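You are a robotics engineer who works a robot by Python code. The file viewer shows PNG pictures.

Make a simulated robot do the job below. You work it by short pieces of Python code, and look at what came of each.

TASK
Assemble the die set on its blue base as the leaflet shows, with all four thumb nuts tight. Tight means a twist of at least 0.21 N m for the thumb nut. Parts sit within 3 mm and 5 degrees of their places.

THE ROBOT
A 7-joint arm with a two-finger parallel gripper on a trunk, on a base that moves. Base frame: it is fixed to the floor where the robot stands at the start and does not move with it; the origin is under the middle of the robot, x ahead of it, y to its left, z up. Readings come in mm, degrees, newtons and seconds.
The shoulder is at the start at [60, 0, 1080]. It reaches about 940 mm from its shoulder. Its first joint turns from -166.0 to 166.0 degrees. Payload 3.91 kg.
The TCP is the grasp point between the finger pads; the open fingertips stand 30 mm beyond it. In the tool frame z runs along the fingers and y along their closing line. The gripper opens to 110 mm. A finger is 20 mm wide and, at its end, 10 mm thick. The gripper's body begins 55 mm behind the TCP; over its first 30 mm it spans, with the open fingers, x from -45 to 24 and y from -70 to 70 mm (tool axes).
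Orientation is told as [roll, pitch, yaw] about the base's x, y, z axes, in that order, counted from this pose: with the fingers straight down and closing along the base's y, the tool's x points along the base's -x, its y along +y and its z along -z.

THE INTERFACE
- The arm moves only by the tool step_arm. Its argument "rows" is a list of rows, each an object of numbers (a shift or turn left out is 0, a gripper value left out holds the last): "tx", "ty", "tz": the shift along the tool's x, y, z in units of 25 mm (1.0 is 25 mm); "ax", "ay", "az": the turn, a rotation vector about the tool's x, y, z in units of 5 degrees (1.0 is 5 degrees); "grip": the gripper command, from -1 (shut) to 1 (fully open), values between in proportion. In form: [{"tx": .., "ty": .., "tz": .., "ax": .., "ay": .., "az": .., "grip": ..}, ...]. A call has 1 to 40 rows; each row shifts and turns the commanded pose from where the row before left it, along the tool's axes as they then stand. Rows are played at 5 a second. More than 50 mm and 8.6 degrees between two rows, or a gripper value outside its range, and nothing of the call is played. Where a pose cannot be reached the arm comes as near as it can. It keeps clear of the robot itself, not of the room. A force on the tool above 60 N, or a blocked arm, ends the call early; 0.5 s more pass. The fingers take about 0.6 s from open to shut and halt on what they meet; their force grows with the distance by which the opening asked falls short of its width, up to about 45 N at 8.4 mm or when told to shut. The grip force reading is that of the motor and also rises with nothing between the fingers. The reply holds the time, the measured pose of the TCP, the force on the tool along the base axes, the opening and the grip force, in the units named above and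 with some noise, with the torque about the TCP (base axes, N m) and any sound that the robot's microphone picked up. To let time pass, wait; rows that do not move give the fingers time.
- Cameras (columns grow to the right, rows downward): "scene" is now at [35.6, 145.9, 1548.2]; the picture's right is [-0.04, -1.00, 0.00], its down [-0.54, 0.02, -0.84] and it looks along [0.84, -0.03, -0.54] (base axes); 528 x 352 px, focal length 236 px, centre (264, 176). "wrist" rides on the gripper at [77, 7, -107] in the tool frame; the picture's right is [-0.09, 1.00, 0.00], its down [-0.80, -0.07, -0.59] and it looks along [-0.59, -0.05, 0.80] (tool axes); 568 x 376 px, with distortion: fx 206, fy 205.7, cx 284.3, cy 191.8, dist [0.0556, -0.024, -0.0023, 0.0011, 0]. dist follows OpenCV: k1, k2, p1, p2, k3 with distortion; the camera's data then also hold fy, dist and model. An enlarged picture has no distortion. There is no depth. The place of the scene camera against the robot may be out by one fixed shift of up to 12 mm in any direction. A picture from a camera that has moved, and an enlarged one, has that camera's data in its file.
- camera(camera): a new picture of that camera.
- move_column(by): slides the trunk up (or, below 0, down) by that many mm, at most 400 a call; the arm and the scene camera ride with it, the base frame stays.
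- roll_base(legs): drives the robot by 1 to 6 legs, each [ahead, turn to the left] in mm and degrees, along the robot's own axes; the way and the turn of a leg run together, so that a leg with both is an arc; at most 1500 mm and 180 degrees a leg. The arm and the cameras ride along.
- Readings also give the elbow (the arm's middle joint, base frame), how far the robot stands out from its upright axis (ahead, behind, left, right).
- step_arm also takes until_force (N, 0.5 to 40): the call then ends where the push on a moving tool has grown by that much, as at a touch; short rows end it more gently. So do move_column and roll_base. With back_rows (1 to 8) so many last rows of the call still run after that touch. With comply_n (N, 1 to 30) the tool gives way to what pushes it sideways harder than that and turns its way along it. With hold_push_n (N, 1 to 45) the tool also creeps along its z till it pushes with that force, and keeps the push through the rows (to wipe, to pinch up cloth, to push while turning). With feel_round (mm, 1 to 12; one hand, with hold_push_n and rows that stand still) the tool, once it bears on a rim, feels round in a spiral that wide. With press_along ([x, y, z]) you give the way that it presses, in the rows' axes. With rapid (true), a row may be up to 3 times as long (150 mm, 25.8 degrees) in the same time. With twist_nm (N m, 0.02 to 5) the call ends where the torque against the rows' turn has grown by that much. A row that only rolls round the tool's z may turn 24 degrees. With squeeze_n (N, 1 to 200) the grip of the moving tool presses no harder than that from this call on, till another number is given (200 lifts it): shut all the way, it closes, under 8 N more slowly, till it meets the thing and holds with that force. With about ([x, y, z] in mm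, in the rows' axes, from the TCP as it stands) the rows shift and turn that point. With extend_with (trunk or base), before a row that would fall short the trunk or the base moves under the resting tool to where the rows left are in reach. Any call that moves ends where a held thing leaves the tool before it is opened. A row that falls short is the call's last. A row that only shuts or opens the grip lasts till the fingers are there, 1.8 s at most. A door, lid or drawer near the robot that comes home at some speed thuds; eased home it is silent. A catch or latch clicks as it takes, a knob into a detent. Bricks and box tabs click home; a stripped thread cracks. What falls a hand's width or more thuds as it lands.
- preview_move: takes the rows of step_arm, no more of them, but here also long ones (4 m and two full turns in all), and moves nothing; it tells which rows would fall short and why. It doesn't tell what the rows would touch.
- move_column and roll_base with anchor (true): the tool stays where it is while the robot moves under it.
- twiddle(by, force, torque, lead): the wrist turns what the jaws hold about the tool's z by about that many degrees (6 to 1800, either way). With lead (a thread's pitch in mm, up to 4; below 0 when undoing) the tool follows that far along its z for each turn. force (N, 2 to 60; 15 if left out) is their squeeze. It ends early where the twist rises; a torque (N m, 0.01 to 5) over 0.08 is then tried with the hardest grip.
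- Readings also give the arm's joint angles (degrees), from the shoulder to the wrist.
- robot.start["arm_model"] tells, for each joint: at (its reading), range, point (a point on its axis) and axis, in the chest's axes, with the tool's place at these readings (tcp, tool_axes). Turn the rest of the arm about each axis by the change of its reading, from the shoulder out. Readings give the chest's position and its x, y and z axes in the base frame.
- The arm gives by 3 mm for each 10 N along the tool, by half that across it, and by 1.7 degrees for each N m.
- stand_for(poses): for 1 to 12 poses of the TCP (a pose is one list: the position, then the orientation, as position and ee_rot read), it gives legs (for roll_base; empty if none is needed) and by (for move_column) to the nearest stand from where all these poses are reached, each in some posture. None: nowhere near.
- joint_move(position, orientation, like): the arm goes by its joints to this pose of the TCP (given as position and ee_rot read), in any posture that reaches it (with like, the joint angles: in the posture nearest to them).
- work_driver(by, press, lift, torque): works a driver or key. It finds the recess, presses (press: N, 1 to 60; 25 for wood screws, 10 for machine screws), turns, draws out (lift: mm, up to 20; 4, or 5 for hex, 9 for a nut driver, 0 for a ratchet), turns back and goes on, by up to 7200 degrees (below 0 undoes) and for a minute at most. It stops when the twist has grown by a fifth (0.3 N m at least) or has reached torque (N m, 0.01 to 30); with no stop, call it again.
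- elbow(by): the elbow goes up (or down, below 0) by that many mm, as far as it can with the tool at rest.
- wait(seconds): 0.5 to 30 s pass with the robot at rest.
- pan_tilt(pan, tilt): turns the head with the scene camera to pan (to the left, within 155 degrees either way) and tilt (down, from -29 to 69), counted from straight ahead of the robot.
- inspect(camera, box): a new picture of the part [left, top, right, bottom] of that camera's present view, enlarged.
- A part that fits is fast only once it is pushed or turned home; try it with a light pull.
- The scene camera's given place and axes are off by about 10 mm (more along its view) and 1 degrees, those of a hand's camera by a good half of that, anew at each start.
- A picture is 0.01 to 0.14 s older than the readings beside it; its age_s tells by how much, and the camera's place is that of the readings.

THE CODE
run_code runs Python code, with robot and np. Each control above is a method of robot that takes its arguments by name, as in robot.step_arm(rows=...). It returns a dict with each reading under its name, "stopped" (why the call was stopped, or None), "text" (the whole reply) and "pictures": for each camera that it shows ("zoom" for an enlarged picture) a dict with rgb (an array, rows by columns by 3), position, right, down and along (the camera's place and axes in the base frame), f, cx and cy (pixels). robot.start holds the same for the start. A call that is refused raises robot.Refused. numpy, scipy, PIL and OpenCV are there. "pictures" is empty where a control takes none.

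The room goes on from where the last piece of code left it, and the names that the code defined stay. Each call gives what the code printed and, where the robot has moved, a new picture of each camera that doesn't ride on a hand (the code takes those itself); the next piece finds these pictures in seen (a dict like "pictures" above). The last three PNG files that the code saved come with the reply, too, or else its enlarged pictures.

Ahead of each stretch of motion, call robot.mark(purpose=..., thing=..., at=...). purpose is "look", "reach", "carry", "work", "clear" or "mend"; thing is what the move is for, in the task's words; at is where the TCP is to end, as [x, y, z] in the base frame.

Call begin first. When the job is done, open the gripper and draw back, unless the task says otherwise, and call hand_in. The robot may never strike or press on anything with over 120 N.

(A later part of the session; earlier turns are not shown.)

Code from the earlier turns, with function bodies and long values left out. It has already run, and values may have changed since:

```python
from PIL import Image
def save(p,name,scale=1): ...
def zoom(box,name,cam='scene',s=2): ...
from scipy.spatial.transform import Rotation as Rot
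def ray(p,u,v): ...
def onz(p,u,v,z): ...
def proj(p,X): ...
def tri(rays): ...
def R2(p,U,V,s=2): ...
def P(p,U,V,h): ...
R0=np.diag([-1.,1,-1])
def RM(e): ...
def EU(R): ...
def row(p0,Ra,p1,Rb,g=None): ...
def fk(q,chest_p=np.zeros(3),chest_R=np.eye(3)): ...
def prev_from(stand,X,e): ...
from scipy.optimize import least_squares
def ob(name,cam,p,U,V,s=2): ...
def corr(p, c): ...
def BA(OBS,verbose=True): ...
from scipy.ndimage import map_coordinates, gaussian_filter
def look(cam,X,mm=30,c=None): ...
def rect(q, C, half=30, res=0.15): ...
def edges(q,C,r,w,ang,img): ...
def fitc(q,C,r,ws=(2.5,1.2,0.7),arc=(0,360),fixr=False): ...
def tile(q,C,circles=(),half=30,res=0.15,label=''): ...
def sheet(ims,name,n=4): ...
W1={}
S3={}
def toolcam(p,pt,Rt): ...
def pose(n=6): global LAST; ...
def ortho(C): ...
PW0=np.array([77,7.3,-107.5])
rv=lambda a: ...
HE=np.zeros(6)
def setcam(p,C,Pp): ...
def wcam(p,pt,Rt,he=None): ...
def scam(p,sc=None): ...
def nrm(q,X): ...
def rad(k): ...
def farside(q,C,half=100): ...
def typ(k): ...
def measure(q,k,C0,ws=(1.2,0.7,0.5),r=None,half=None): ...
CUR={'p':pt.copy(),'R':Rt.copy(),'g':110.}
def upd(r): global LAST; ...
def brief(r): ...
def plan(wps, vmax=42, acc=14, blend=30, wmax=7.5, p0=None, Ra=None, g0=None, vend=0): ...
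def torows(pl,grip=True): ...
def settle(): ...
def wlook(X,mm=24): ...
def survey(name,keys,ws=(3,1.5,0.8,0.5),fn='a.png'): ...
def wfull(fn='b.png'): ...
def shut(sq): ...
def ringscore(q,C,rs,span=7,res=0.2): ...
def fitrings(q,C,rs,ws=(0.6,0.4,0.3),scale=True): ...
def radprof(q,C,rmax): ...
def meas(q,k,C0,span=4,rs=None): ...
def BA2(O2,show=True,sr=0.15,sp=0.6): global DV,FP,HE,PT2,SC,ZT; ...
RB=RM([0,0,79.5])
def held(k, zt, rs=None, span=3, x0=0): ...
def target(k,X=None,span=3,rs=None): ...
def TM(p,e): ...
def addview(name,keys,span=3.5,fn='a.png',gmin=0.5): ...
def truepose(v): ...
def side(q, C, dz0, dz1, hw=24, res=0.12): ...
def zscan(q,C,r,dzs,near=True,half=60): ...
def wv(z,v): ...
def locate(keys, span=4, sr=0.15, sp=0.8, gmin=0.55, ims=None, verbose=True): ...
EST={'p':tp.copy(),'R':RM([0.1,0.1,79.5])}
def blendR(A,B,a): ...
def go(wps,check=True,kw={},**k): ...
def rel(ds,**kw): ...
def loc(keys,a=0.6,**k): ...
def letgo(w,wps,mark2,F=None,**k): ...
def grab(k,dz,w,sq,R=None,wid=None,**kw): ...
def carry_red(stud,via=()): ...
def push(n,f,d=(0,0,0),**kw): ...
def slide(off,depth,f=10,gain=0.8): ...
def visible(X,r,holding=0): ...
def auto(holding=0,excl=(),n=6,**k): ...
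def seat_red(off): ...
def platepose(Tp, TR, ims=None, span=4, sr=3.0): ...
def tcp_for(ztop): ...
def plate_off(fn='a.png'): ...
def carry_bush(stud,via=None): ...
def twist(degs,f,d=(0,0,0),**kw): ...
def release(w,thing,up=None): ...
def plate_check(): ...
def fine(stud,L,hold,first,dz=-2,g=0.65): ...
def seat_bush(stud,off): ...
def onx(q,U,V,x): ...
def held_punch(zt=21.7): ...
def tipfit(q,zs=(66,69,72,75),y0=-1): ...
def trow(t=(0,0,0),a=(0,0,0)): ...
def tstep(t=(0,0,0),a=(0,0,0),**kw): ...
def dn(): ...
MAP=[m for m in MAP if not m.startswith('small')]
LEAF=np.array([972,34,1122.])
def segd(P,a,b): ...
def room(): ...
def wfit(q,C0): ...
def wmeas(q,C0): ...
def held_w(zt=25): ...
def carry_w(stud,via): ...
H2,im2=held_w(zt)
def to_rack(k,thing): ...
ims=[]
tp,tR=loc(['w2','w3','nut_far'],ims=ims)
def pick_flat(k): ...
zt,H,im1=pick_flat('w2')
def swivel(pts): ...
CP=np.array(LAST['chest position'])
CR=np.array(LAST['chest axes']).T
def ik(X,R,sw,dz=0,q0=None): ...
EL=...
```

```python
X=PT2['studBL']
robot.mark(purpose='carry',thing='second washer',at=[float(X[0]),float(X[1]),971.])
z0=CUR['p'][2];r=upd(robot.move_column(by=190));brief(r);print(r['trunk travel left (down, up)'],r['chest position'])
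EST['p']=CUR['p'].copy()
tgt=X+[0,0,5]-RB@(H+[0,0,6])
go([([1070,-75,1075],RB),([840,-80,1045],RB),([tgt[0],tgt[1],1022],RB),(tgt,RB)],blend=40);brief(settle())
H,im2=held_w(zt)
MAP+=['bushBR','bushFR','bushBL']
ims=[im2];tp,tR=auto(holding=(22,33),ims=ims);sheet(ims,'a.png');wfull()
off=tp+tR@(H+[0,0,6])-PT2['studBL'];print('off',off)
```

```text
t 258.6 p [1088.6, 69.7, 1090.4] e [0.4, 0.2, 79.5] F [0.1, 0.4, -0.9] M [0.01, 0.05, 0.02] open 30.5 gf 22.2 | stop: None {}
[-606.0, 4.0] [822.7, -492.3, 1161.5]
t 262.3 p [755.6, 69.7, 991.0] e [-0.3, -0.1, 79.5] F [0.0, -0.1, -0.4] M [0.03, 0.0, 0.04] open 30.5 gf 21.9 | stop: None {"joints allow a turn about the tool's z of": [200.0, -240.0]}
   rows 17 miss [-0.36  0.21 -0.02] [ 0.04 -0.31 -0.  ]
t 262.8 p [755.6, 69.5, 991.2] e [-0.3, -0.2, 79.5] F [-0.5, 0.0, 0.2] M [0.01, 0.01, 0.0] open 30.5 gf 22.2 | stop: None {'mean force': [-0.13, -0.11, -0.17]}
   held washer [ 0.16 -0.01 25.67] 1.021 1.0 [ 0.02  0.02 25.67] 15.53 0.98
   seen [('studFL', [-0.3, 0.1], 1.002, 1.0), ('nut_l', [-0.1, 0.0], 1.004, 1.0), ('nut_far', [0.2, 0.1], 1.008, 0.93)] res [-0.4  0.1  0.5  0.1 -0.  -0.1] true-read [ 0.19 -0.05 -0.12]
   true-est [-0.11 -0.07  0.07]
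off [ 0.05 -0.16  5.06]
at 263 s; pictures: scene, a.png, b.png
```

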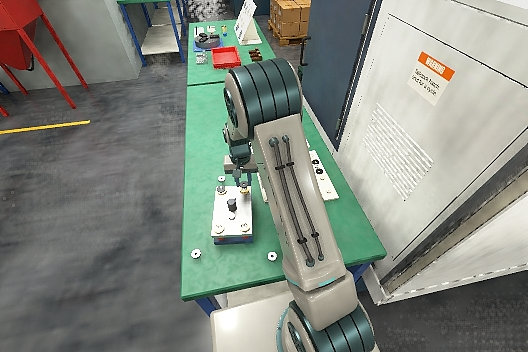

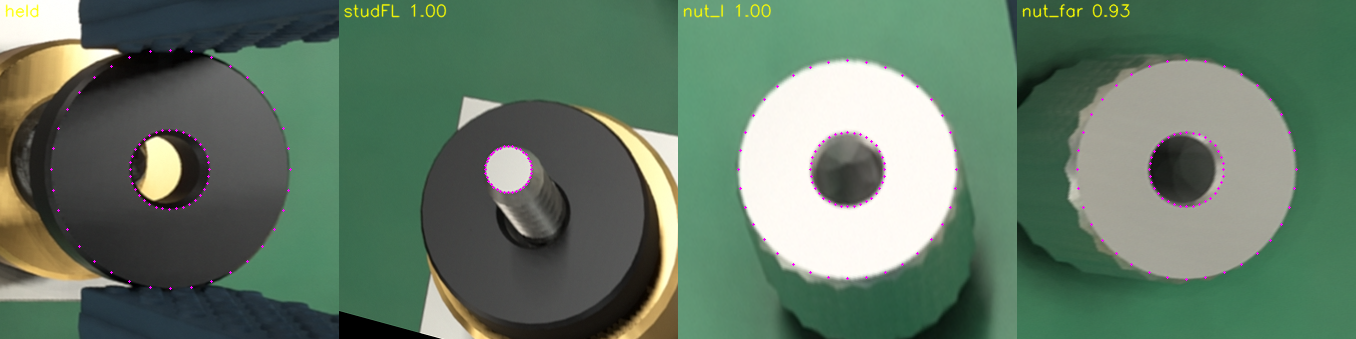

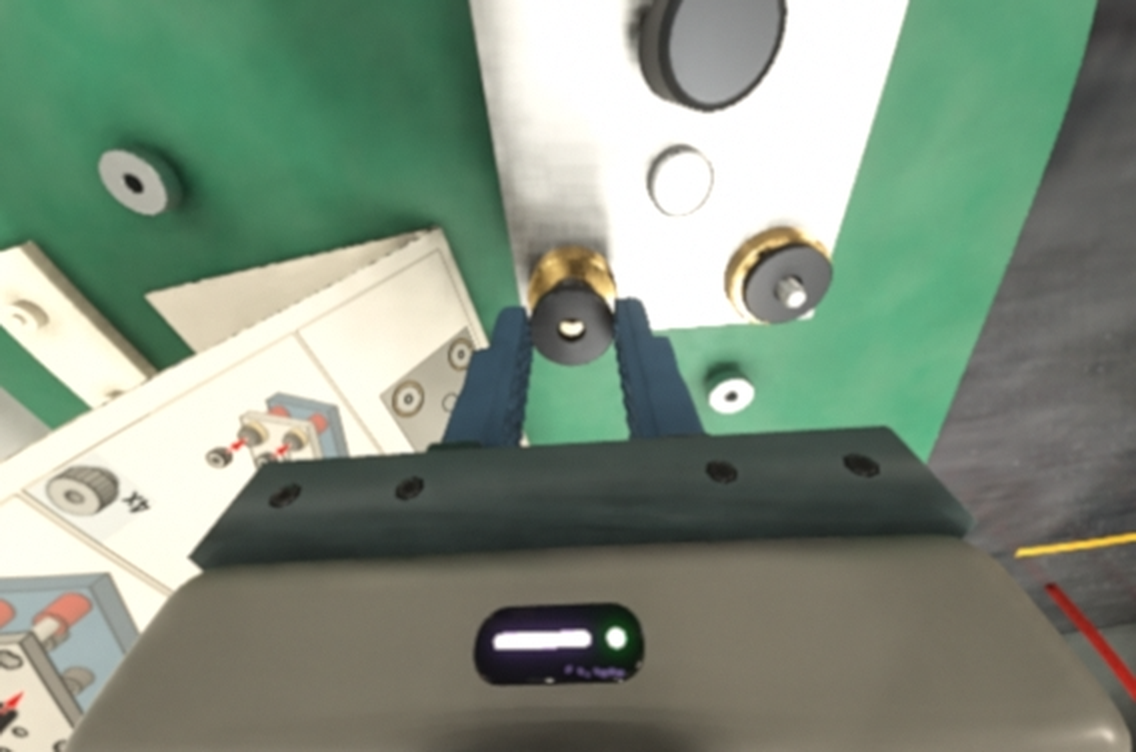

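```python
def seat_w(stud,off):
    if np.linalg.norm(off[:2])>0.9: off=fine(stud,6,(22,33),off,dz=-1.5)
    assert np.linalg.norm(off[:2])<1.3
    push(int((off[2]+14.4)/2.0)+1,5,d=(-0.4*off[0],-0.4*off[1],-1));t=CUR['p'][2]-zt;print('top',t);return t
t=seat_w('studBL',off);MAP.remove('bushBL');assert abs(t-946)<1.8
def to_rack(k,thing):
    X=PT2[k];p=EST['p']
    letgo(44,[([p[0],p[1],1020],RB),([825,-92,1015],RB),([1092,-85,1005],RB,50),([X[0],X[1],1000],RB),(X+[0,0,85],RB)],('washer',thing,X+[0,0,25]),blend=30)
    brief(settle());room()
    CP=np.array(LAST['chest position']);pts=fk(LAST['joint angles'],CP,CR)[0];sw=swivel(pts)
    q,pts,c=ik(X+[0,0,25],RB,sw,CP[2]-globals()['CP'][2]);print('   swivel',sw,'room at grasp',round(min(min(segd(P,pts[4],pts[5]),segd(P,pts[3],pts[5])) for P in EL)))
to_rack('w3','third washer')
ims=[];tp,tR=loc(['w3','w4'],ims=ims);sheet(ims,'a.png');wfull();
```

```text
t 265.4 p [756.6, 68.2, 970.7] e [-0.2, -0.1, 79.5] F [0.2, -1.0, 1.3] M [-0.01, 0.03, 0.02] open 30.5 gf 22.0 | stop: None {'mean force': [-0.15, 0.04, -0.26], "joints allow a turn about the tool's z of": [200.0, -240.0]}
top 945.03
t 266.0 p [756.5, 68.3, 970.6] e [-0.2, -0.1, 79.5] F [0.3, 1.0, 0.0] M [0.0, 0.0, 0.0] open 43.5 gf 0.0 | stop: None {'mean force': [-0.2, 0.18, 0.35], "joints allow a turn about the tool's z of": [200.0, -240.0]}
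t 270.5 p [1090.5, 134.4, 960.9] e [0.2, -0.1, 79.6] F [0.1, -0.4, 1.4] M [0.01, 0.02, 0.0] open 49.8 gf 0.1 | stop: None {"joints allow a turn about the tool's z of": [220.0, -190.0]}
   rows 20 miss [-0.95 -0.14  0.5 ] [0.13 0.18 0.1 ]
t 271.0 p [1090.5, 134.5, 961.1] e [0.3, -0.2, 79.6] F [0.5, 0.1, -0.1] M [0.01, 0.02, -0.01] open 49.8 gf 0.1 | stop: None {'mean force': [0.02, -0.1, 0.07]}
   elbow [ 947.92 -127.74 1355.22] wrist [1091.12  133.38 1167.52] leaflet to forearm axis 121 to tool axis 115
   swivel -5.236686290729484 room at grasp 91
   seen [('w3', [-0.1, 0.5], 1.016, 0.83), ('w4', [0.1, 0.2], 0.997, 0.8)] res [-0.4 -0.4  0.5  0.4] true-read [-0.01 -0.46  0.26]
   true-est [-0.82 -0.48  0.88]
at 271 s; pictures: scene, a.png, b.png
```

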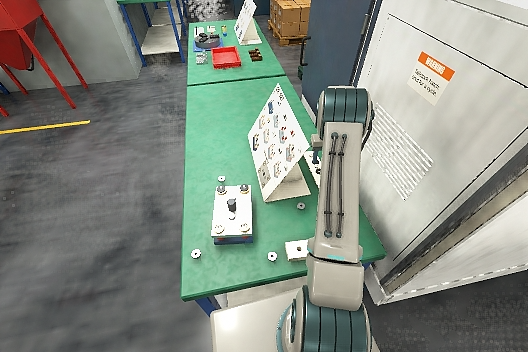

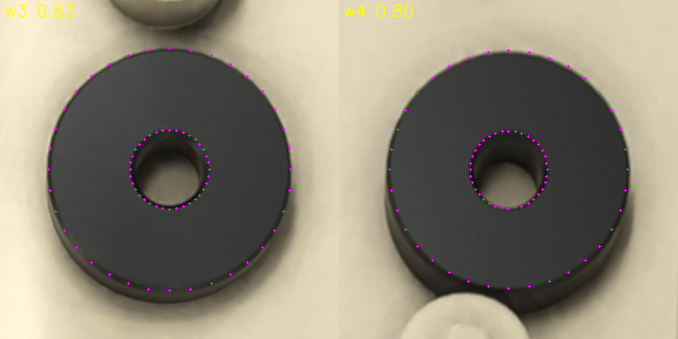

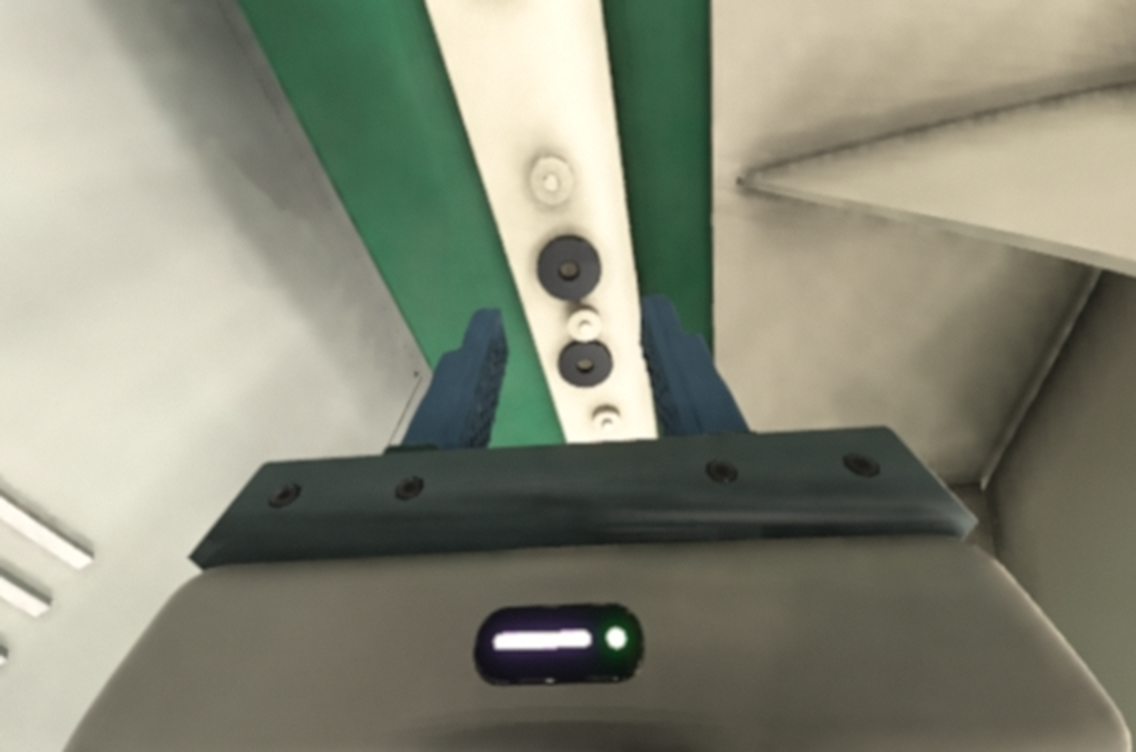

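```python
zt,H,im1=pick_flat('w3');p=EST['p']
carry_w('studFR',[(p+[0,0,95],RB),([1088,-85,1010],RB),([830,-100,1022],RB)])
H,im2=held_w(zt)
ims=[im1,im2];tp,tR=auto(holding=(22,33),ims=ims);sheet(ims,'a.png')
off=tp+tR@(H+[0,0,6])-PT2['studFR'];print('off',off)
```

```text
t 272.7 p [1090.8, 134.5, 900.9] e [0.3, -0.1, 79.6] F [-0.2, -1.2, 0.7] M [0.0, 0.0, 0.01] open 43.8 gf 0.1 | stop: None {"joints allow a turn about the tool's z of": [220.0, -190.0]}
   rows 6 miss [-0.65 -0.04 -3.5 ] [0.15 0.28 0.1 ]
t 273.3 p [1090.8, 134.4, 900.9] e [0.3, -0.1, 79.6] F [-0.1, 0.3, 0.0] M [-0.04, 0.03, -0.03] open 43.8 gf 0.1 | stop: None {"joints allow a turn about the tool's z of": [220.0, -190.0]}
   F [0.03, -0.02, -0.53] z 25.5
t 274.9 p [1090.8, 134.6, 900.7] e [0.3, -0.1, 79.6] F [-0.7, -0.3, 1.1] M [-0.02, 0.01, 0.03] open 30.8 gf 21.9 | stop: None {'mean force': [0.01, 0.01, -0.01], "joints allow a turn about the tool's z of": [220.0, -190.0]}
t 275.4 p [1090.8, 134.6, 900.7] e [0.3, -0.1, 79.6] F [-0.6, -0.7, 1.0] M [0.0, -0.01, 0.02] open 30.8 gf 22.9 | stop: None {'mean force': [0.19, -0.1, 0.48]}
   elbow [ 957.14 -111.71 1319.75] wrist [1092.87  133.9  1107.21] leaflet to forearm axis 93 to tool axis 118
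   held washer [ 0.11  0.02 25.3 ] 0.989 0.68 [ 0.15 -0.04 25.3 ] 15.34 0.98
t 280.2 p [644.1, -67.9, 988.9] e [0.0, 0.0, 79.5] F [-0.9, -0.4, -0.9] M [-0.04, 0.02, 0.0] open 30.8 gf 22.3 | stop: None {"joints allow a turn about the tool's z of": [190.0, -270.0]}
   rows 22 miss [-0.98  0.46 -1.75] [0. 0. 0.]
t 280.7 p [644.3, -68.0, 989.2] e [0.0, 0.0, 79.5] F [0.4, 1.1, 0.5] M [0.02, -0.02, 0.01] open 30.8 gf 22.3 | stop: None {'mean force': [-0.25, 0.38, -0.1]}
   held washer [ 0.09 -0.08 25.3 ] 0.985 0.77 [ 0.2  -0.04 25.3 ] 15.36 1.0
   seen [('studBR', [-1.0, -0.3], 0.995, 0.99), ('bushBR', [-1.2, -0.4], 1.003, 0.68), ('nut_top', [-1.0, 0.1], 1.004, 1.0), ('nut_r', [-1.2, -0.3], 1.004, 0.93), ('nut_far', [-0.7, -0.6], 1.003, 0.9)] res [ 0.2 -0.  -0.4  0.8 -0.2 -0.   0.  -0.4  0.3 -0.1] true-read [0.99 0.14 0.07]
   true-est [ 0.36  0.43 -1.12]
off [0.3  0.48 3.62]
at 281 s; pictures: scene, a.png
```

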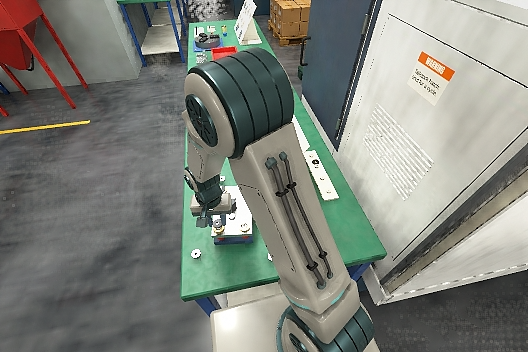

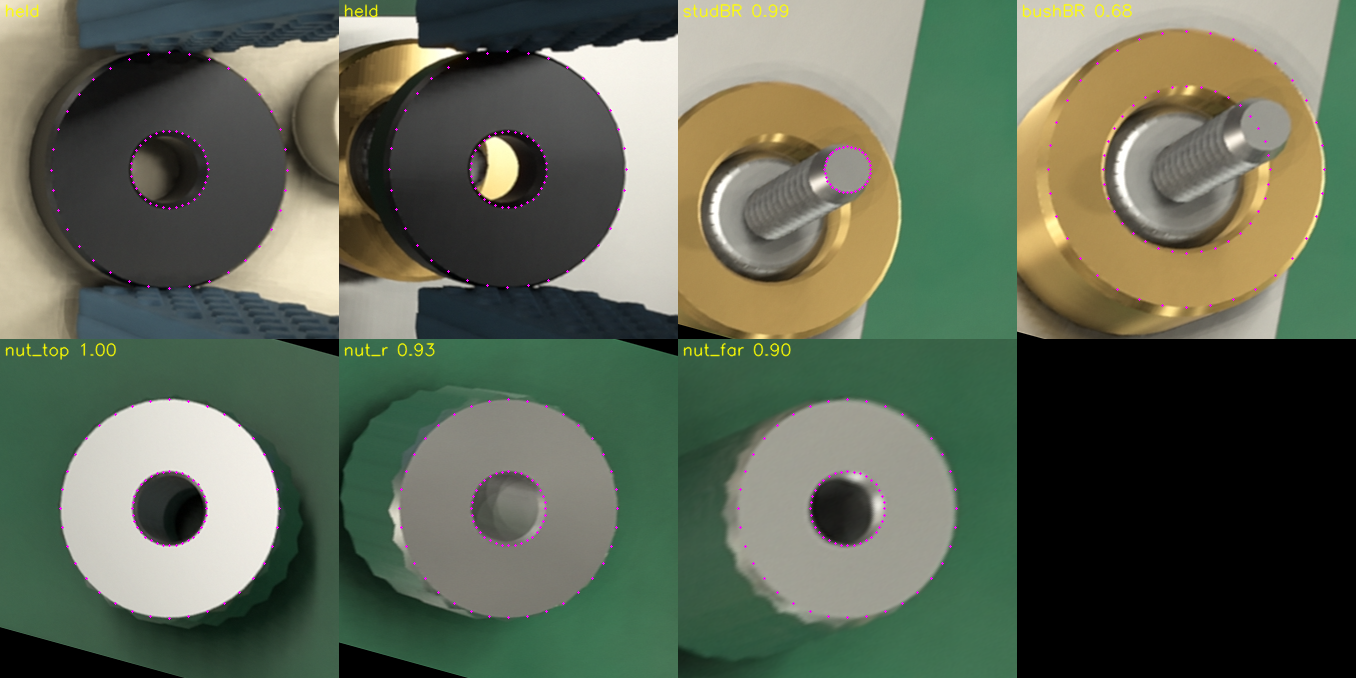

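```python
def fixH(H,ra): 
    c=PW0+HE[3:];return c+(H-c)*15.48/ra
H=fixH(H,15.35);zt=H[2];off=tp+tR@(H+[0,0,6])-PT2['studFR'];print(H,off)
push(10,5,d=(-0.5*off[0],-0.55*off[1],-0.5));t=CUR['p'][2]-zt;print('top',t);assert abs(t-946)<1.8
MAP.remove('bushFR')
to_rack('w4','fourth washer')
ims=[];tp,tR=loc(['w4'],ims=ims);sheet(ims,'a.png');wfull();
```

```text
[-0.54 -0.12 26.43] [0.46 1.09 2.49]
t 283.2 p [643.9, -69.1, 970.1] e [0.0, 0.1, 79.5] F [-0.5, -0.1, -0.9] M [0.0, -0.01, 0.0] open 30.8 gf 21.9 | stop: None {'mean force': [0.33, -0.19, -0.54], "joints allow a turn about the tool's z of": [190.0, -270.0]}
top 943.6705819291866
Traceback (most recent call last):
  File "code92", line 4, in <module>
    push(10,5,d=(-0.5*off[0],-0.55*off[1],-0.5));t=CUR['p'][2]-zt;print('top',t);assert abs(t-946)<1.8
                                                                                        ^^^^^^^^^^^^^^
AssertionError
at 283 s; pictures: scene
```

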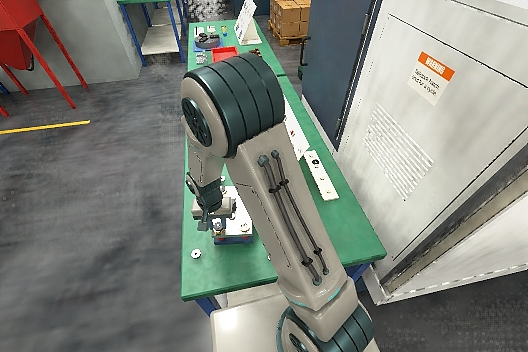

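```python
brief(settle());H2,im2=held_w(25.3)
ims=[im2];tp,tR=auto(holding=(22,33),ims=ims);sheet(ims,'a.png');print('tcp true',tp)
save(wlook(CUR['p']-[0,0,25],36),'b.png',2)
```

```text
t 283.7 p [643.8, -69.1, 970.2] e [0.0, 0.0, 79.5] F [0.2, 0.0, -0.1] M [-0.01, 0.02, 0.03] open 30.8 gf 22.4 | stop: None {'mean force': [0.05, 0.06, 0.01]}
   held washer [-0.17 -0.12 25.3 ] 0.995 0.46 [ 0.19 -0.06 25.3 ] 15.38 1.0
   seen [('studFR', [-1.1, -1.8], 0.995, 1.0), ('studBR', [-2.1, -1.9], 0.983, 0.99), ('bushBR', [-2.2, -1.9], 0.992, 0.68), ('nut_top', [-0.5, -1.0], 0.997, 1.0), ('nut_r', [-2.4, -1.0], 0.996, 0.9), ('nut_far', [-3.0, -2.4], 0.997, 0.88)] res [ 0.  -0.2  0.3  0.3 -0.6  1.3 -0.1 -0.2  0.  -0.2  0.1 -0.3] true-read [0.88 1.02 1.46]
   true-est [-0.23  0.55  1.56]
tcp true [644.68 -68.08 971.66]
at 284 s; pictures: scene, a.png, b.png
```

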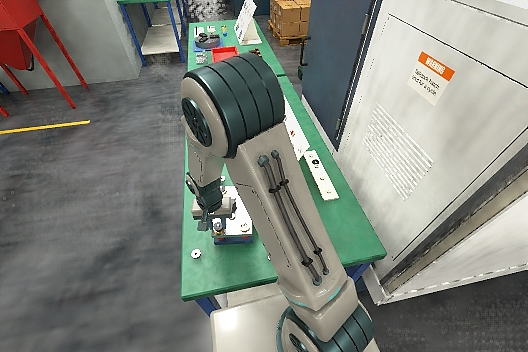

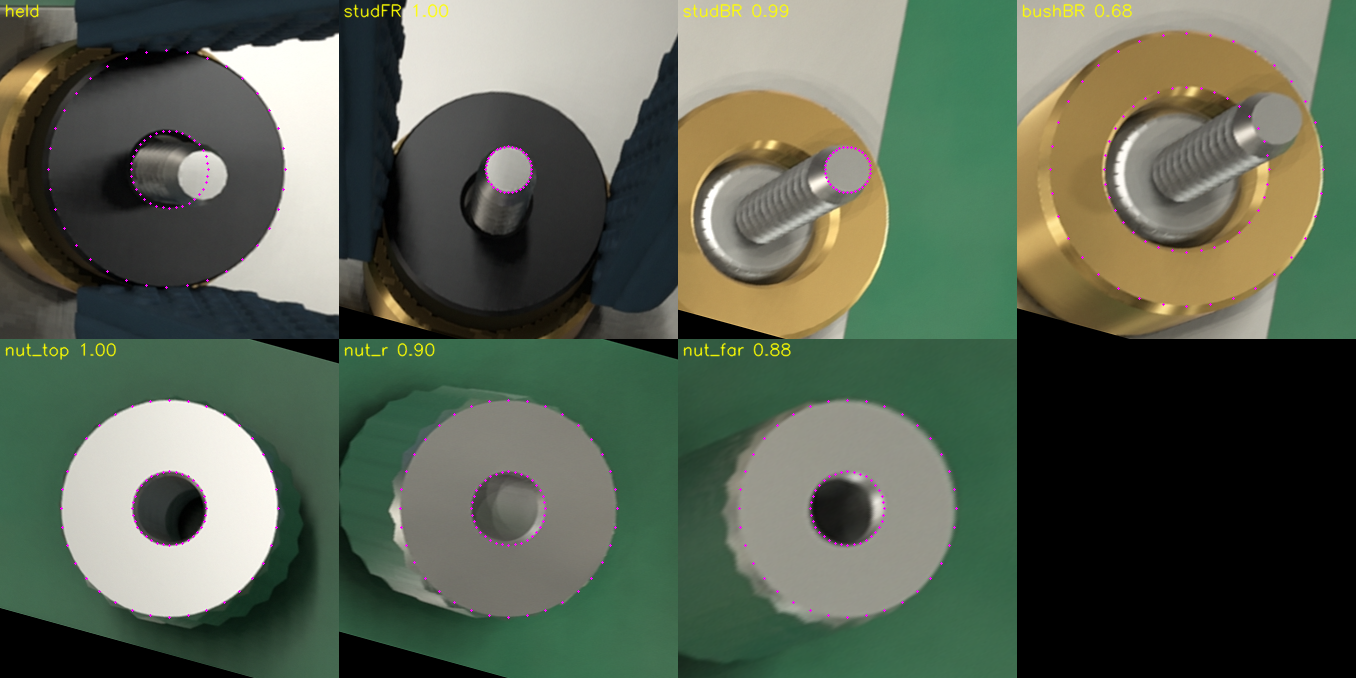

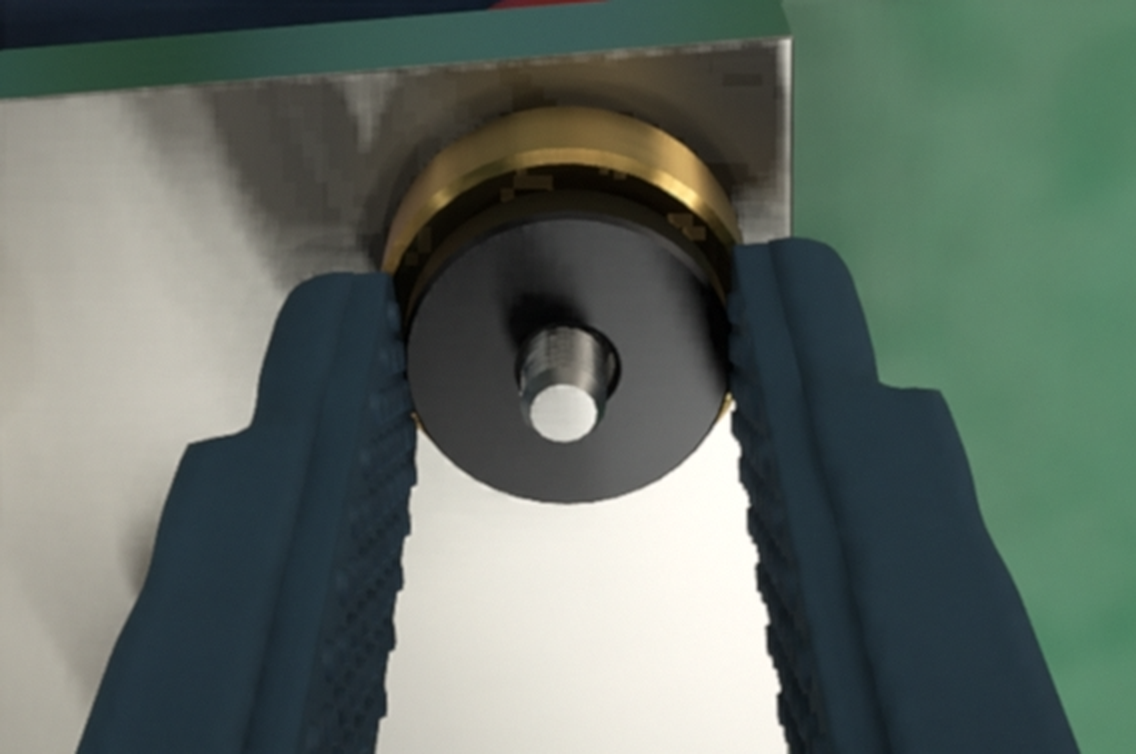

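```python
MAP.remove('bushFR')
to_rack('w4','fourth washer')
ims=[];tp,tR=loc(['w4'],ims=ims);sheet(ims,'a.png');wfull();
```

```text
t 284.3 p [643.7, -69.0, 970.1] e [0.0, 0.0, 79.5] F [-0.3, -0.2, -0.5] M [0.0, 0.02, 0.04] open 44.0 gf 0.1 | stop: None {'mean force': [0.1, 0.31, -0.05], "joints allow a turn about the tool's z of": [190.0, -270.0]}
t 289.2 p [1096.7, 190.1, 961.1] e [-0.2, 0.3, 79.4] F [0.3, -0.8, 0.0] M [-0.02, -0.02, 0.0] open 49.8 gf 0.0 | stop: None {"joints allow a turn about the tool's z of": [210.0, -180.0]}
   rows 22 miss [-0.32 -1.1   0.7 ] [-0.33 -0.14 -0.1 ]
t 289.7 p [1096.6, 190.3, 961.3] e [-0.2, 0.3, 79.4] F [0.5, -0.4, -0.2] M [0.02, -0.01, 0.02] open 49.8 gf 0.1 | stop: None {'mean force': [-0.13, 0.56, -0.04]}
   elbow [ 956.46 -103.12 1301.87] wrist [1096.85  190.75 1168.27] leaflet to forearm axis 118 to tool axis 119
   swivel -4.251906758248826 room at grasp 84
   seen [('w4', [-1.5, -0.4], 1.014, 0.93)] res [-0.1  0.1] true-read [1.27 0.33 0.13]
   true-est [ 0.89 -0.4   0.93]
at 290 s; pictures: scene, a.png, b.png
```

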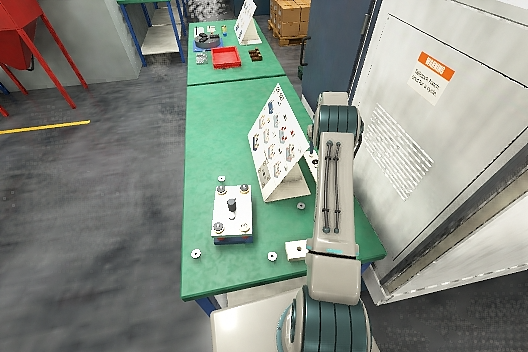

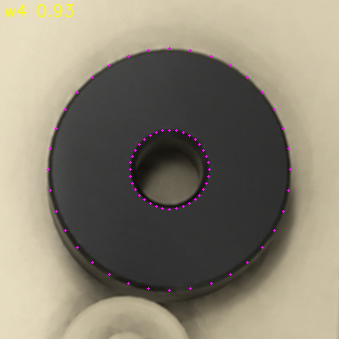

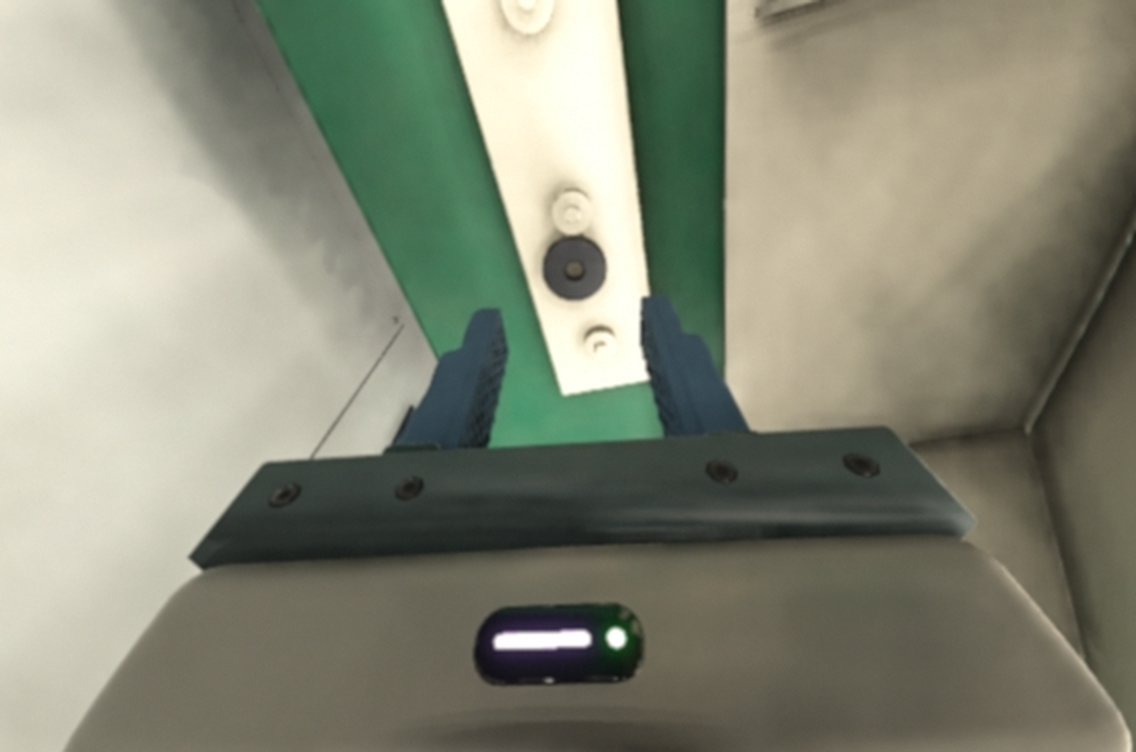

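```python
def held_w2(zt):
    p,R=CUR['p'],CUR['R'];q=wcam(wlook(p+R@[0,0,zt]),np.zeros(3),R0)
    Cb,s,g=meas(q,'w',R0@[0,0,zt],span=3,rs=[5.05]);Ca,ra,g2=fitc(q,Cb,15.5,ws=(0.6,0.4,0.3),arc=((-70,70),(120,240)))
    H=R0@(Ca+Cb)/2;Hf=fixH(H,ra);print('   held',H,ra,Hf);return (H+Hf)/2 if abs(ra-15.48)<0.2 else H
zt,H,im1=pick_flat('w4');p=EST['p']
carry_w('studBR',[(p+[0,0,100],RB),([1090,-85,1012],RB),([850,-95,1022],RB)])
H=held_w2(zt);zt=H[2];MAP.remove('bushBR')
ims=[im1];tp,tR=auto(holding=(22,33),ims=ims);sheet(ims,'a.png')
off=tp+tR@(H+[0,0,6])-PT2['studBR'];print('off',off)
```

```text
t 291.7 p [1097.6, 192.1, 906.2] e [0.2, -0.2, 79.5] F [-0.4, 0.0, -0.1] M [-0.02, -0.01, 0.02] open 43.8 gf 0.1 | stop: None {"joints allow a turn about the tool's z of": [210.0, -180.0]}
   rows 6 miss [0.58 0.9  1.8 ] [0.23 0.16 0.  ]
t 292.9 p [1095.8, 191.6, 899.6] e [0.2, -0.2, 79.5] F [0.5, 0.2, 1.8] M [-0.01, -0.04, 0.01] open 43.8 gf 0.1 | stop: stopped in row 2: the force on the tool changed by as much as was asked; the commanded pose now lies on the row's line, as far along as the tool got {"joints allow a turn about the tool's z of": [210.0, -180.0], 'stopped in row 2': "the force on the tool changed by as much as was asked; the commanded pose now lies on the row's line, as far along as the tool got"}
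   F [0.35, 1.17, 1.58] z 24.200000000000045
t 294.6 p [1096.2, 191.4, 899.7] e [0.1, -0.2, 79.5] F [0.4, 0.0, 0.8] M [-0.01, -0.03, -0.03] open 30.8 gf 22.0 | stop: None {'mean force': [0.24, 0.26, 1.0], "joints allow a turn about the tool's z of": [210.0, -180.0]}
t 295.1 p [1096.2, 191.4, 899.7] e [0.1, -0.2, 79.5] F [0.1, 0.0, 0.3] M [0.02, -0.04, -0.01] open 30.8 gf 21.8 | stop: None {'mean force': [-0.31, -0.03, 0.27]}
   elbow [ 962.28  -92.86 1267.19] wrist [1097.29  189.89 1106.73] leaflet to forearm axis 85 to tool axis 121
   held washer [ 0.35  0.1  24.3 ] 0.984 0.72 [ 0.45 -0.08 24.3 ] 15.32 1.0
t 299.7 p [727.3, -83.6, 989.7] e [0.0, 0.1, 79.5] F [-0.1, 0.2, 0.4] M [-0.01, -0.02, 0.01] open 30.8 gf 22.3 | stop: None {"joints allow a turn about the tool's z of": [210.0, -260.0]}
   rows 21 miss [-0.38 -0.24  0.05] [-0.1   0.02  0.  ]
t 300.2 p [727.4, -83.6, 989.9] e [0.0, 0.1, 79.5] F [-0.3, -1.1, -0.5] M [0.0, 0.0, 0.01] open 30.8 gf 21.6 | stop: None {'mean force': [0.15, -0.37, -0.53]}
   held [ 0.37 -0.05 24.3 ] 15.351153058914624 [-0.26 -0.09 25.41]
   seen [('studFR', [-0.4, -1.4], 0.998, 1.0), ('nut_r', [-0.8, -0.7], 1.004, 0.68), ('nut_top', [-0.1, -1.3], 0.999, 0.96), ('nut_far', [-1.5, -1.0], 1.001, 0.91)] res [-0.4  0.1  0.   0.1  0.3  0.  -0.1 -0. ] true-read [0.72 0.76 0.7 ]
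   true-est [0.5  0.55 0.94]
off [0.64 0.75 5.4 ]
at 300 s; pictures: scene, a.png
```

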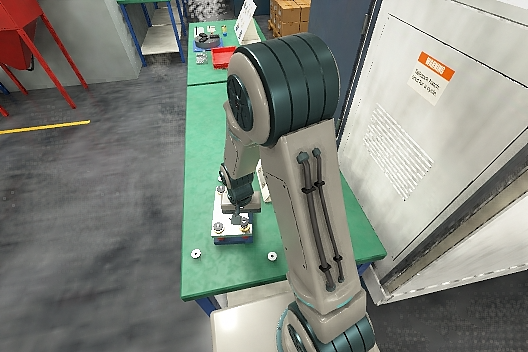

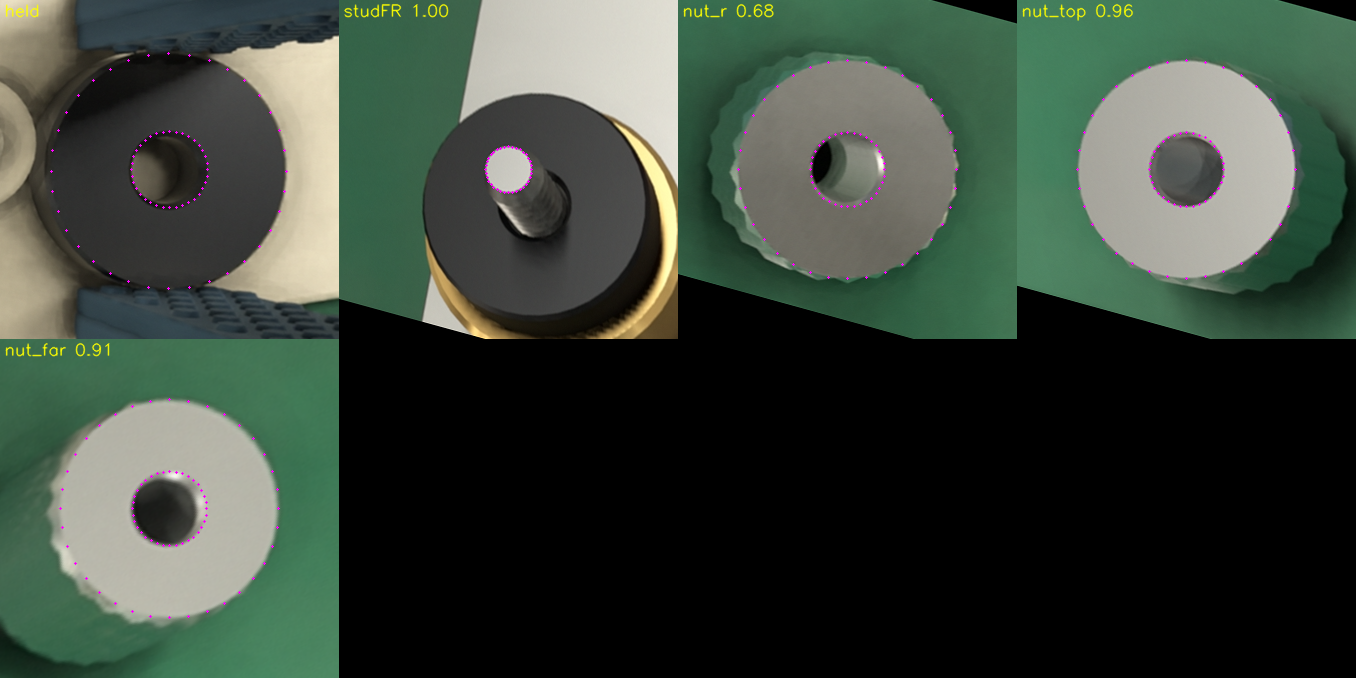

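```python
push(11,5,d=(-0.45*off[0],-0.45*off[1],-1));brief(settle())
tp,tR=auto(holding=(22,33),n=4);print('top',tp[2]-zt)
save(wlook(CUR['p']-[0,0,25],36),'b.png',2)
q=wv(W1['studBR'],'w1');im=side(q,PT2['studBR'],-30,6,hw=10,res=0.04);Image.fromarray(im).save('a.png')
pr=im[250:560,215:285].astype(float).mean((1,2));pr-=gaussian_filter(pr,20);F=np.abs(np.fft.rfft(pr*np.hanning(len(pr)),8192));fr=np.fft.rfftfreq(8192,0.04);m=fr>0.4;print('pitch',1/fr[m][F[m].argmax()])
```

```text
t 303.0 p [727.5, -85.1, 970.8] e [0.0, 0.1, 79.5] F [-0.5, 0.1, -1.4] M [-0.02, 0.02, 0.01] open 30.8 gf 21.7 | stop: None {'mean force': [-0.03, 0.05, -0.47], "joints allow a turn about the tool's z of": [210.0, -260.0]}
t 303.5 p [727.5, -85.2, 971.0] e [0.0, 0.1, 79.5] F [-0.5, 0.8, -0.5] M [-0.03, 0.0, 0.0] open 30.8 gf 21.3 | stop: None {'mean force': [0.05, 0.13, 0.01]}
   seen [('studBR', [-0.5, -2.0], 1.002, 1.0), ('studFR', [-0.0, -2.2], 0.997, 1.0), ('nut_r', [-0.2, -1.7], 1.005, 0.74), ('nut_top', [0.3, -2.1], 0.999, 0.95)] res [-0.2  0.2 -0.1 -0.   0.1 -0.1  0.1  0. ] true-read [0.36 1.57 0.55]
   true-est [ 0.22 -0.22  0.75]
top 946.6939943893792
pitch 1.2603076923076924
at 304 s; pictures: scene, b.png, a.png
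```

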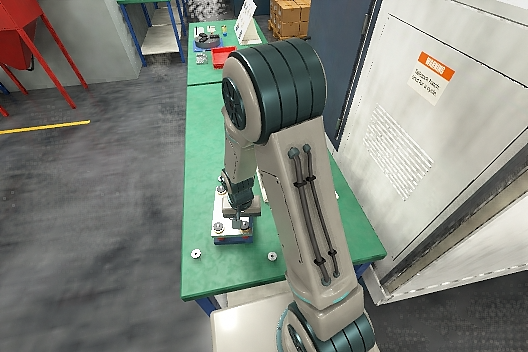

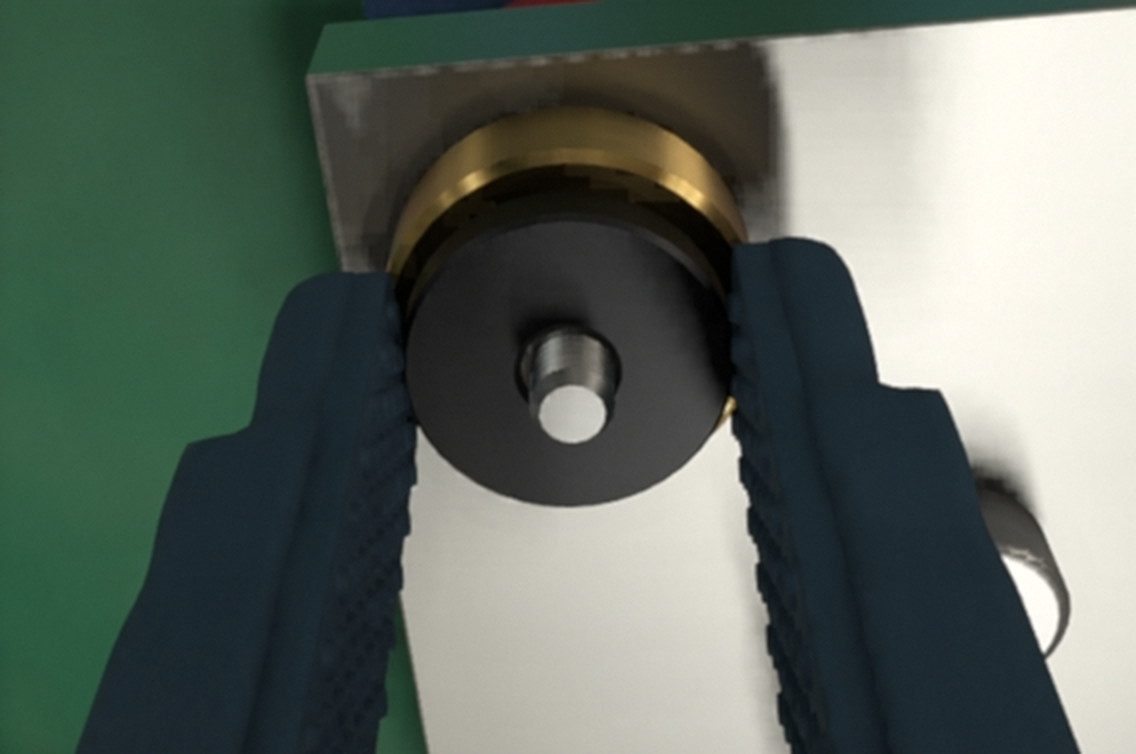

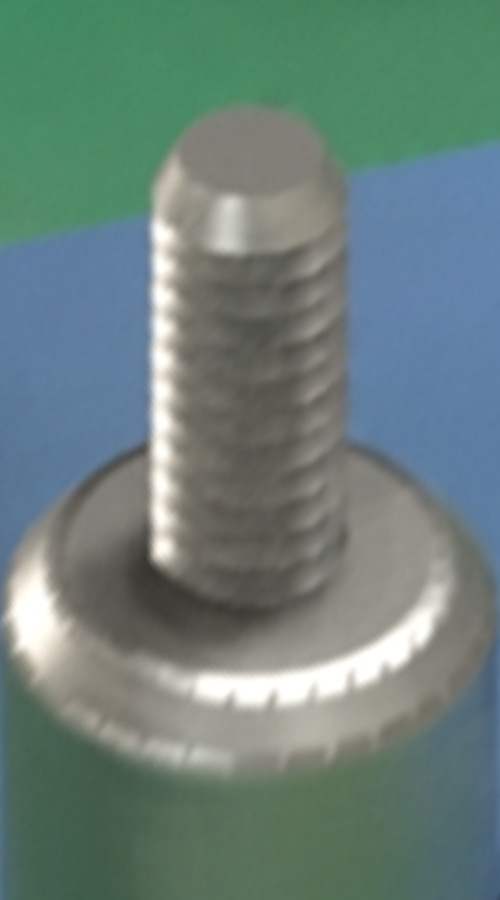

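```python
X=PT2['nut_top'];p=EST['p']
letgo(44,[([p[0],p[1],1003],RB),([X[0]+8,X[1],1003],RB,48),(X+[0,0,55],RB)],('fourth washer','thumb nut',X+[0,0,22]),blend=20)
brief(settle())
ims=[];tp,tR=auto(ims=ims);sheet(ims,'a.png');wfull()
q=wlook(X);print(zscan(wcam(q,tp,tR),X,15,np.arange(3,-20,-0.1)))
qn=scam(S3['nut_l']);Image.fromarray(side(qn,PT2['nut_l'],-35,15,hw=22,res=0.08)).save('c.png')
```

```text
t 304.3 p [727.4, -85.1, 970.9] e [0.0, 0.1, 79.5] F [-0.6, 0.3, -0.4] M [-0.04, 0.0, -0.01] open 44.0 gf 0.2 | stop: None {'mean force': [-0.09, -0.31, 0.02], "joints allow a turn about the tool's z of": [210.0, -260.0]}
t 306.8 p [555.5, -113.1, 931.2] e [0.0, 0.1, 79.5] F [-0.4, -0.5, 0.4] M [0.0, 0.01, 0.01] open 47.6 gf 0.0 | stop: None {"joints allow a turn about the tool's z of": [180.0, -280.0]}
   rows 10 miss [-0.39 -3.02 -0.5 ] [-0.1   0.02  0.  ]
t 307.3 p [555.5, -113.2, 931.5] e [0.0, 0.1, 79.5] F [0.3, -0.6, -0.1] M [0.0, -0.01, 0.01] open 47.6 gf 0.0 | stop: None {'mean force': [0.01, 0.35, -0.14]}
   seen [('nut_top', [-0.7, -1.2], 1.012, 0.99), ('studBR', [2.5, 0.4], 1.03, 0.91), ('nut_far', [3.3, 0.4], 1.014, 0.88)] res [-0.2  0.4  0.  -0.2  0.  -0.1] true-read [ 0.89  1.66 -1.33]
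   true-est [ 0.55 -1.   -1.45]
[(2.1, 2.89), (0.3, 1.13), (-9.4, 1.72)]
at 307 s; pictures: scene, a.png, b.png, c.png
```

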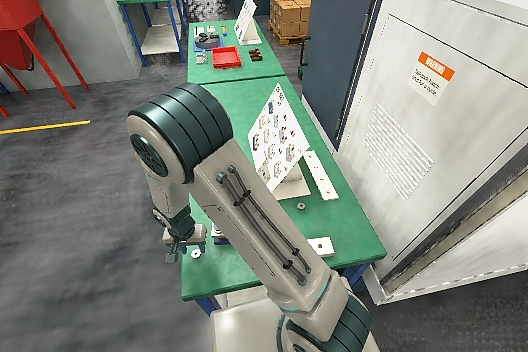

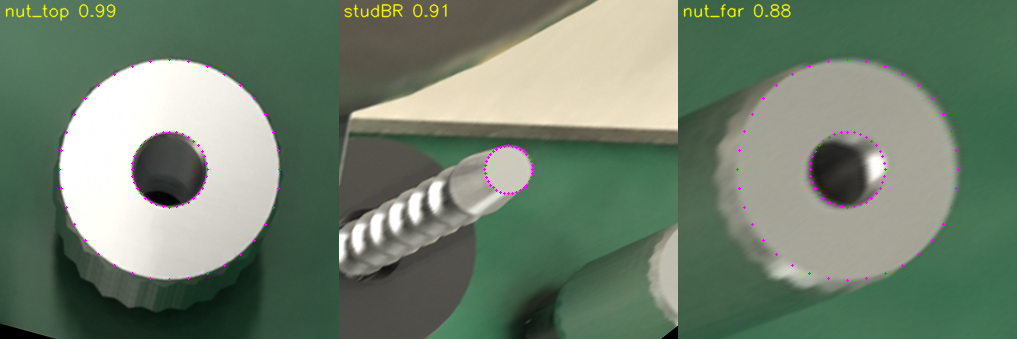

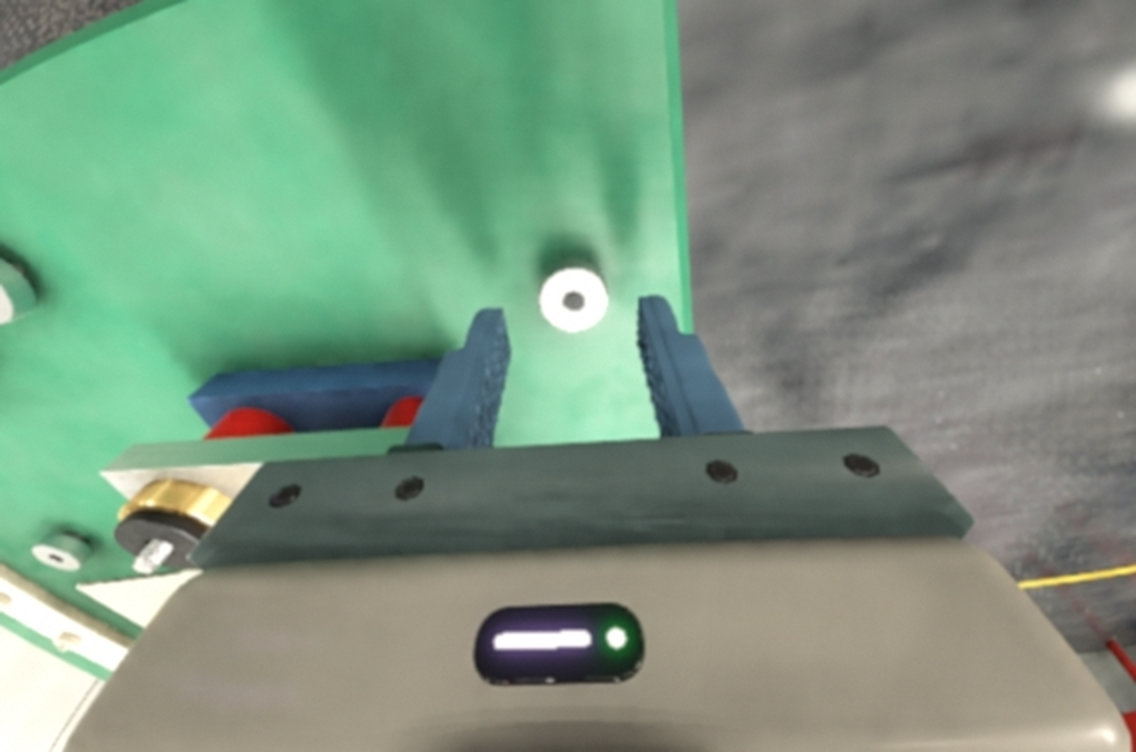

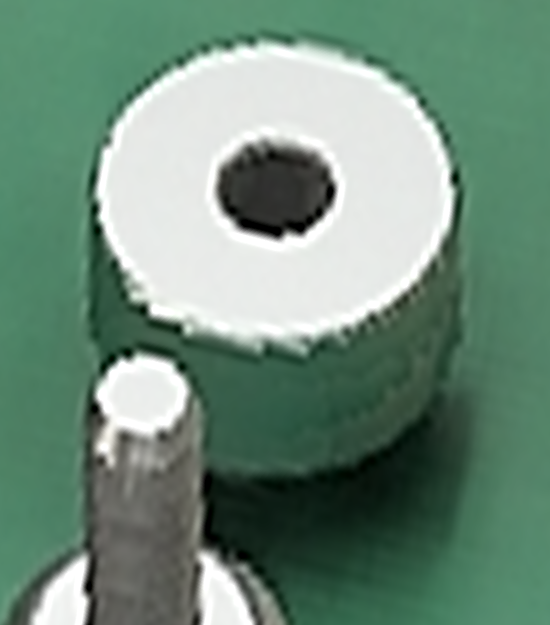

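```python
NL=16.3
def carry_nut(stud,via,R=None):
    R=RB if R is None else R
    X=PT2[stud];tgt=X+[0,0,4.5+NL]-R@H
    robot.mark(purpose='carry',thing='thumb nut',at=[float(X[0]),float(X[1]),990.])
    go(via+[([tgt[0],tgt[1],1024],R),(tgt,R)],blend=18);brief(settle())
h,hd,im1=grab('nut_top',21,42,20,wid=29.3);MAP.remove('nut_top')
H=hd.copy();p=EST['p']
carry_nut('studFR',[([p[0],p[1],1024],RB)])
h,hd,s,g,im2=held('nut',H[2]);print('held',h,hd,s,g);H=hd.copy()
ims=[im1,im2];tp,tR=auto(holding=(19,37),ims=ims);sheet(ims,'a.png');wfull()
off=tp+tR@(H+[0,0,NL])-PT2['studFR'];print('off',off)
```

```text
t 308.6 p [554.3, -109.0, 898.8] e [-0.1, 0.1, 79.5] F [0.2, 0.2, 0.5] M [-0.02, 0.0, 0.01] open 41.8 gf 0.0 | stop: None {"joints allow a turn about the tool's z of": [180.0, -280.0]}
   rows 4 miss [-1.59  1.08  1.1 ] [-0.12 -0.08  0.  ]
t 309.8 p [554.6, -109.1, 899.2] e [-0.1, 0.1, 79.5] F [-0.2, -0.7, 0.1] M [-0.02, -0.03, 0.01] open 28.8 gf 17.1 | stop: None {'mean force': [-0.13, 0.05, 0.13], "joints allow a turn about the tool's z of": [180.0, -280.0]}
   held [ 1.18  0.02 21.  ] [ 0.83 -0.   21.61] 0.9953 0.97
t 311.9 p [643.3, -67.6, 996.5] e [-0.1, 0.0, 79.6] F [-0.6, 0.4, -0.7] M [-0.03, -0.03, 0.01] open 28.8 gf 17.3 | stop: None {"joints allow a turn about the tool's z of": [190.0, -270.0]}
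   rows 9 miss [-1.89  0.05 -0.27] [-0.02 -0.1   0.1 ]
t 312.4 p [643.1, -67.9, 996.8] e [-0.1, 0.0, 79.6] F [0.6, 0.5, 0.0] M [-0.02, -0.03, 0.01] open 28.8 gf 17.3 | stop: None {'mean force': [0.04, -0.11, -0.67]}
held [ 0.8  -0.03 21.61] [ 0.78 -0.03 21.64] 0.9998125010508022 0.8333333333333334
   seen [('studBR', [-0.8, -0.3], 0.999, 0.95), ('nut_r', [-0.2, -0.1], 1.004, 0.93), ('nut_far', [-0.8, -0.1], 1.002, 0.93)] res [-0.7  0.4  0.4 -0.4  0.1  0.1] true-read [0.35 0.19 0.56]
   true-est [-1.45 -0.07  0.63]
off [-1.67  0.01  5.07]
at 312 s; pictures: scene, a.png, b.png
```

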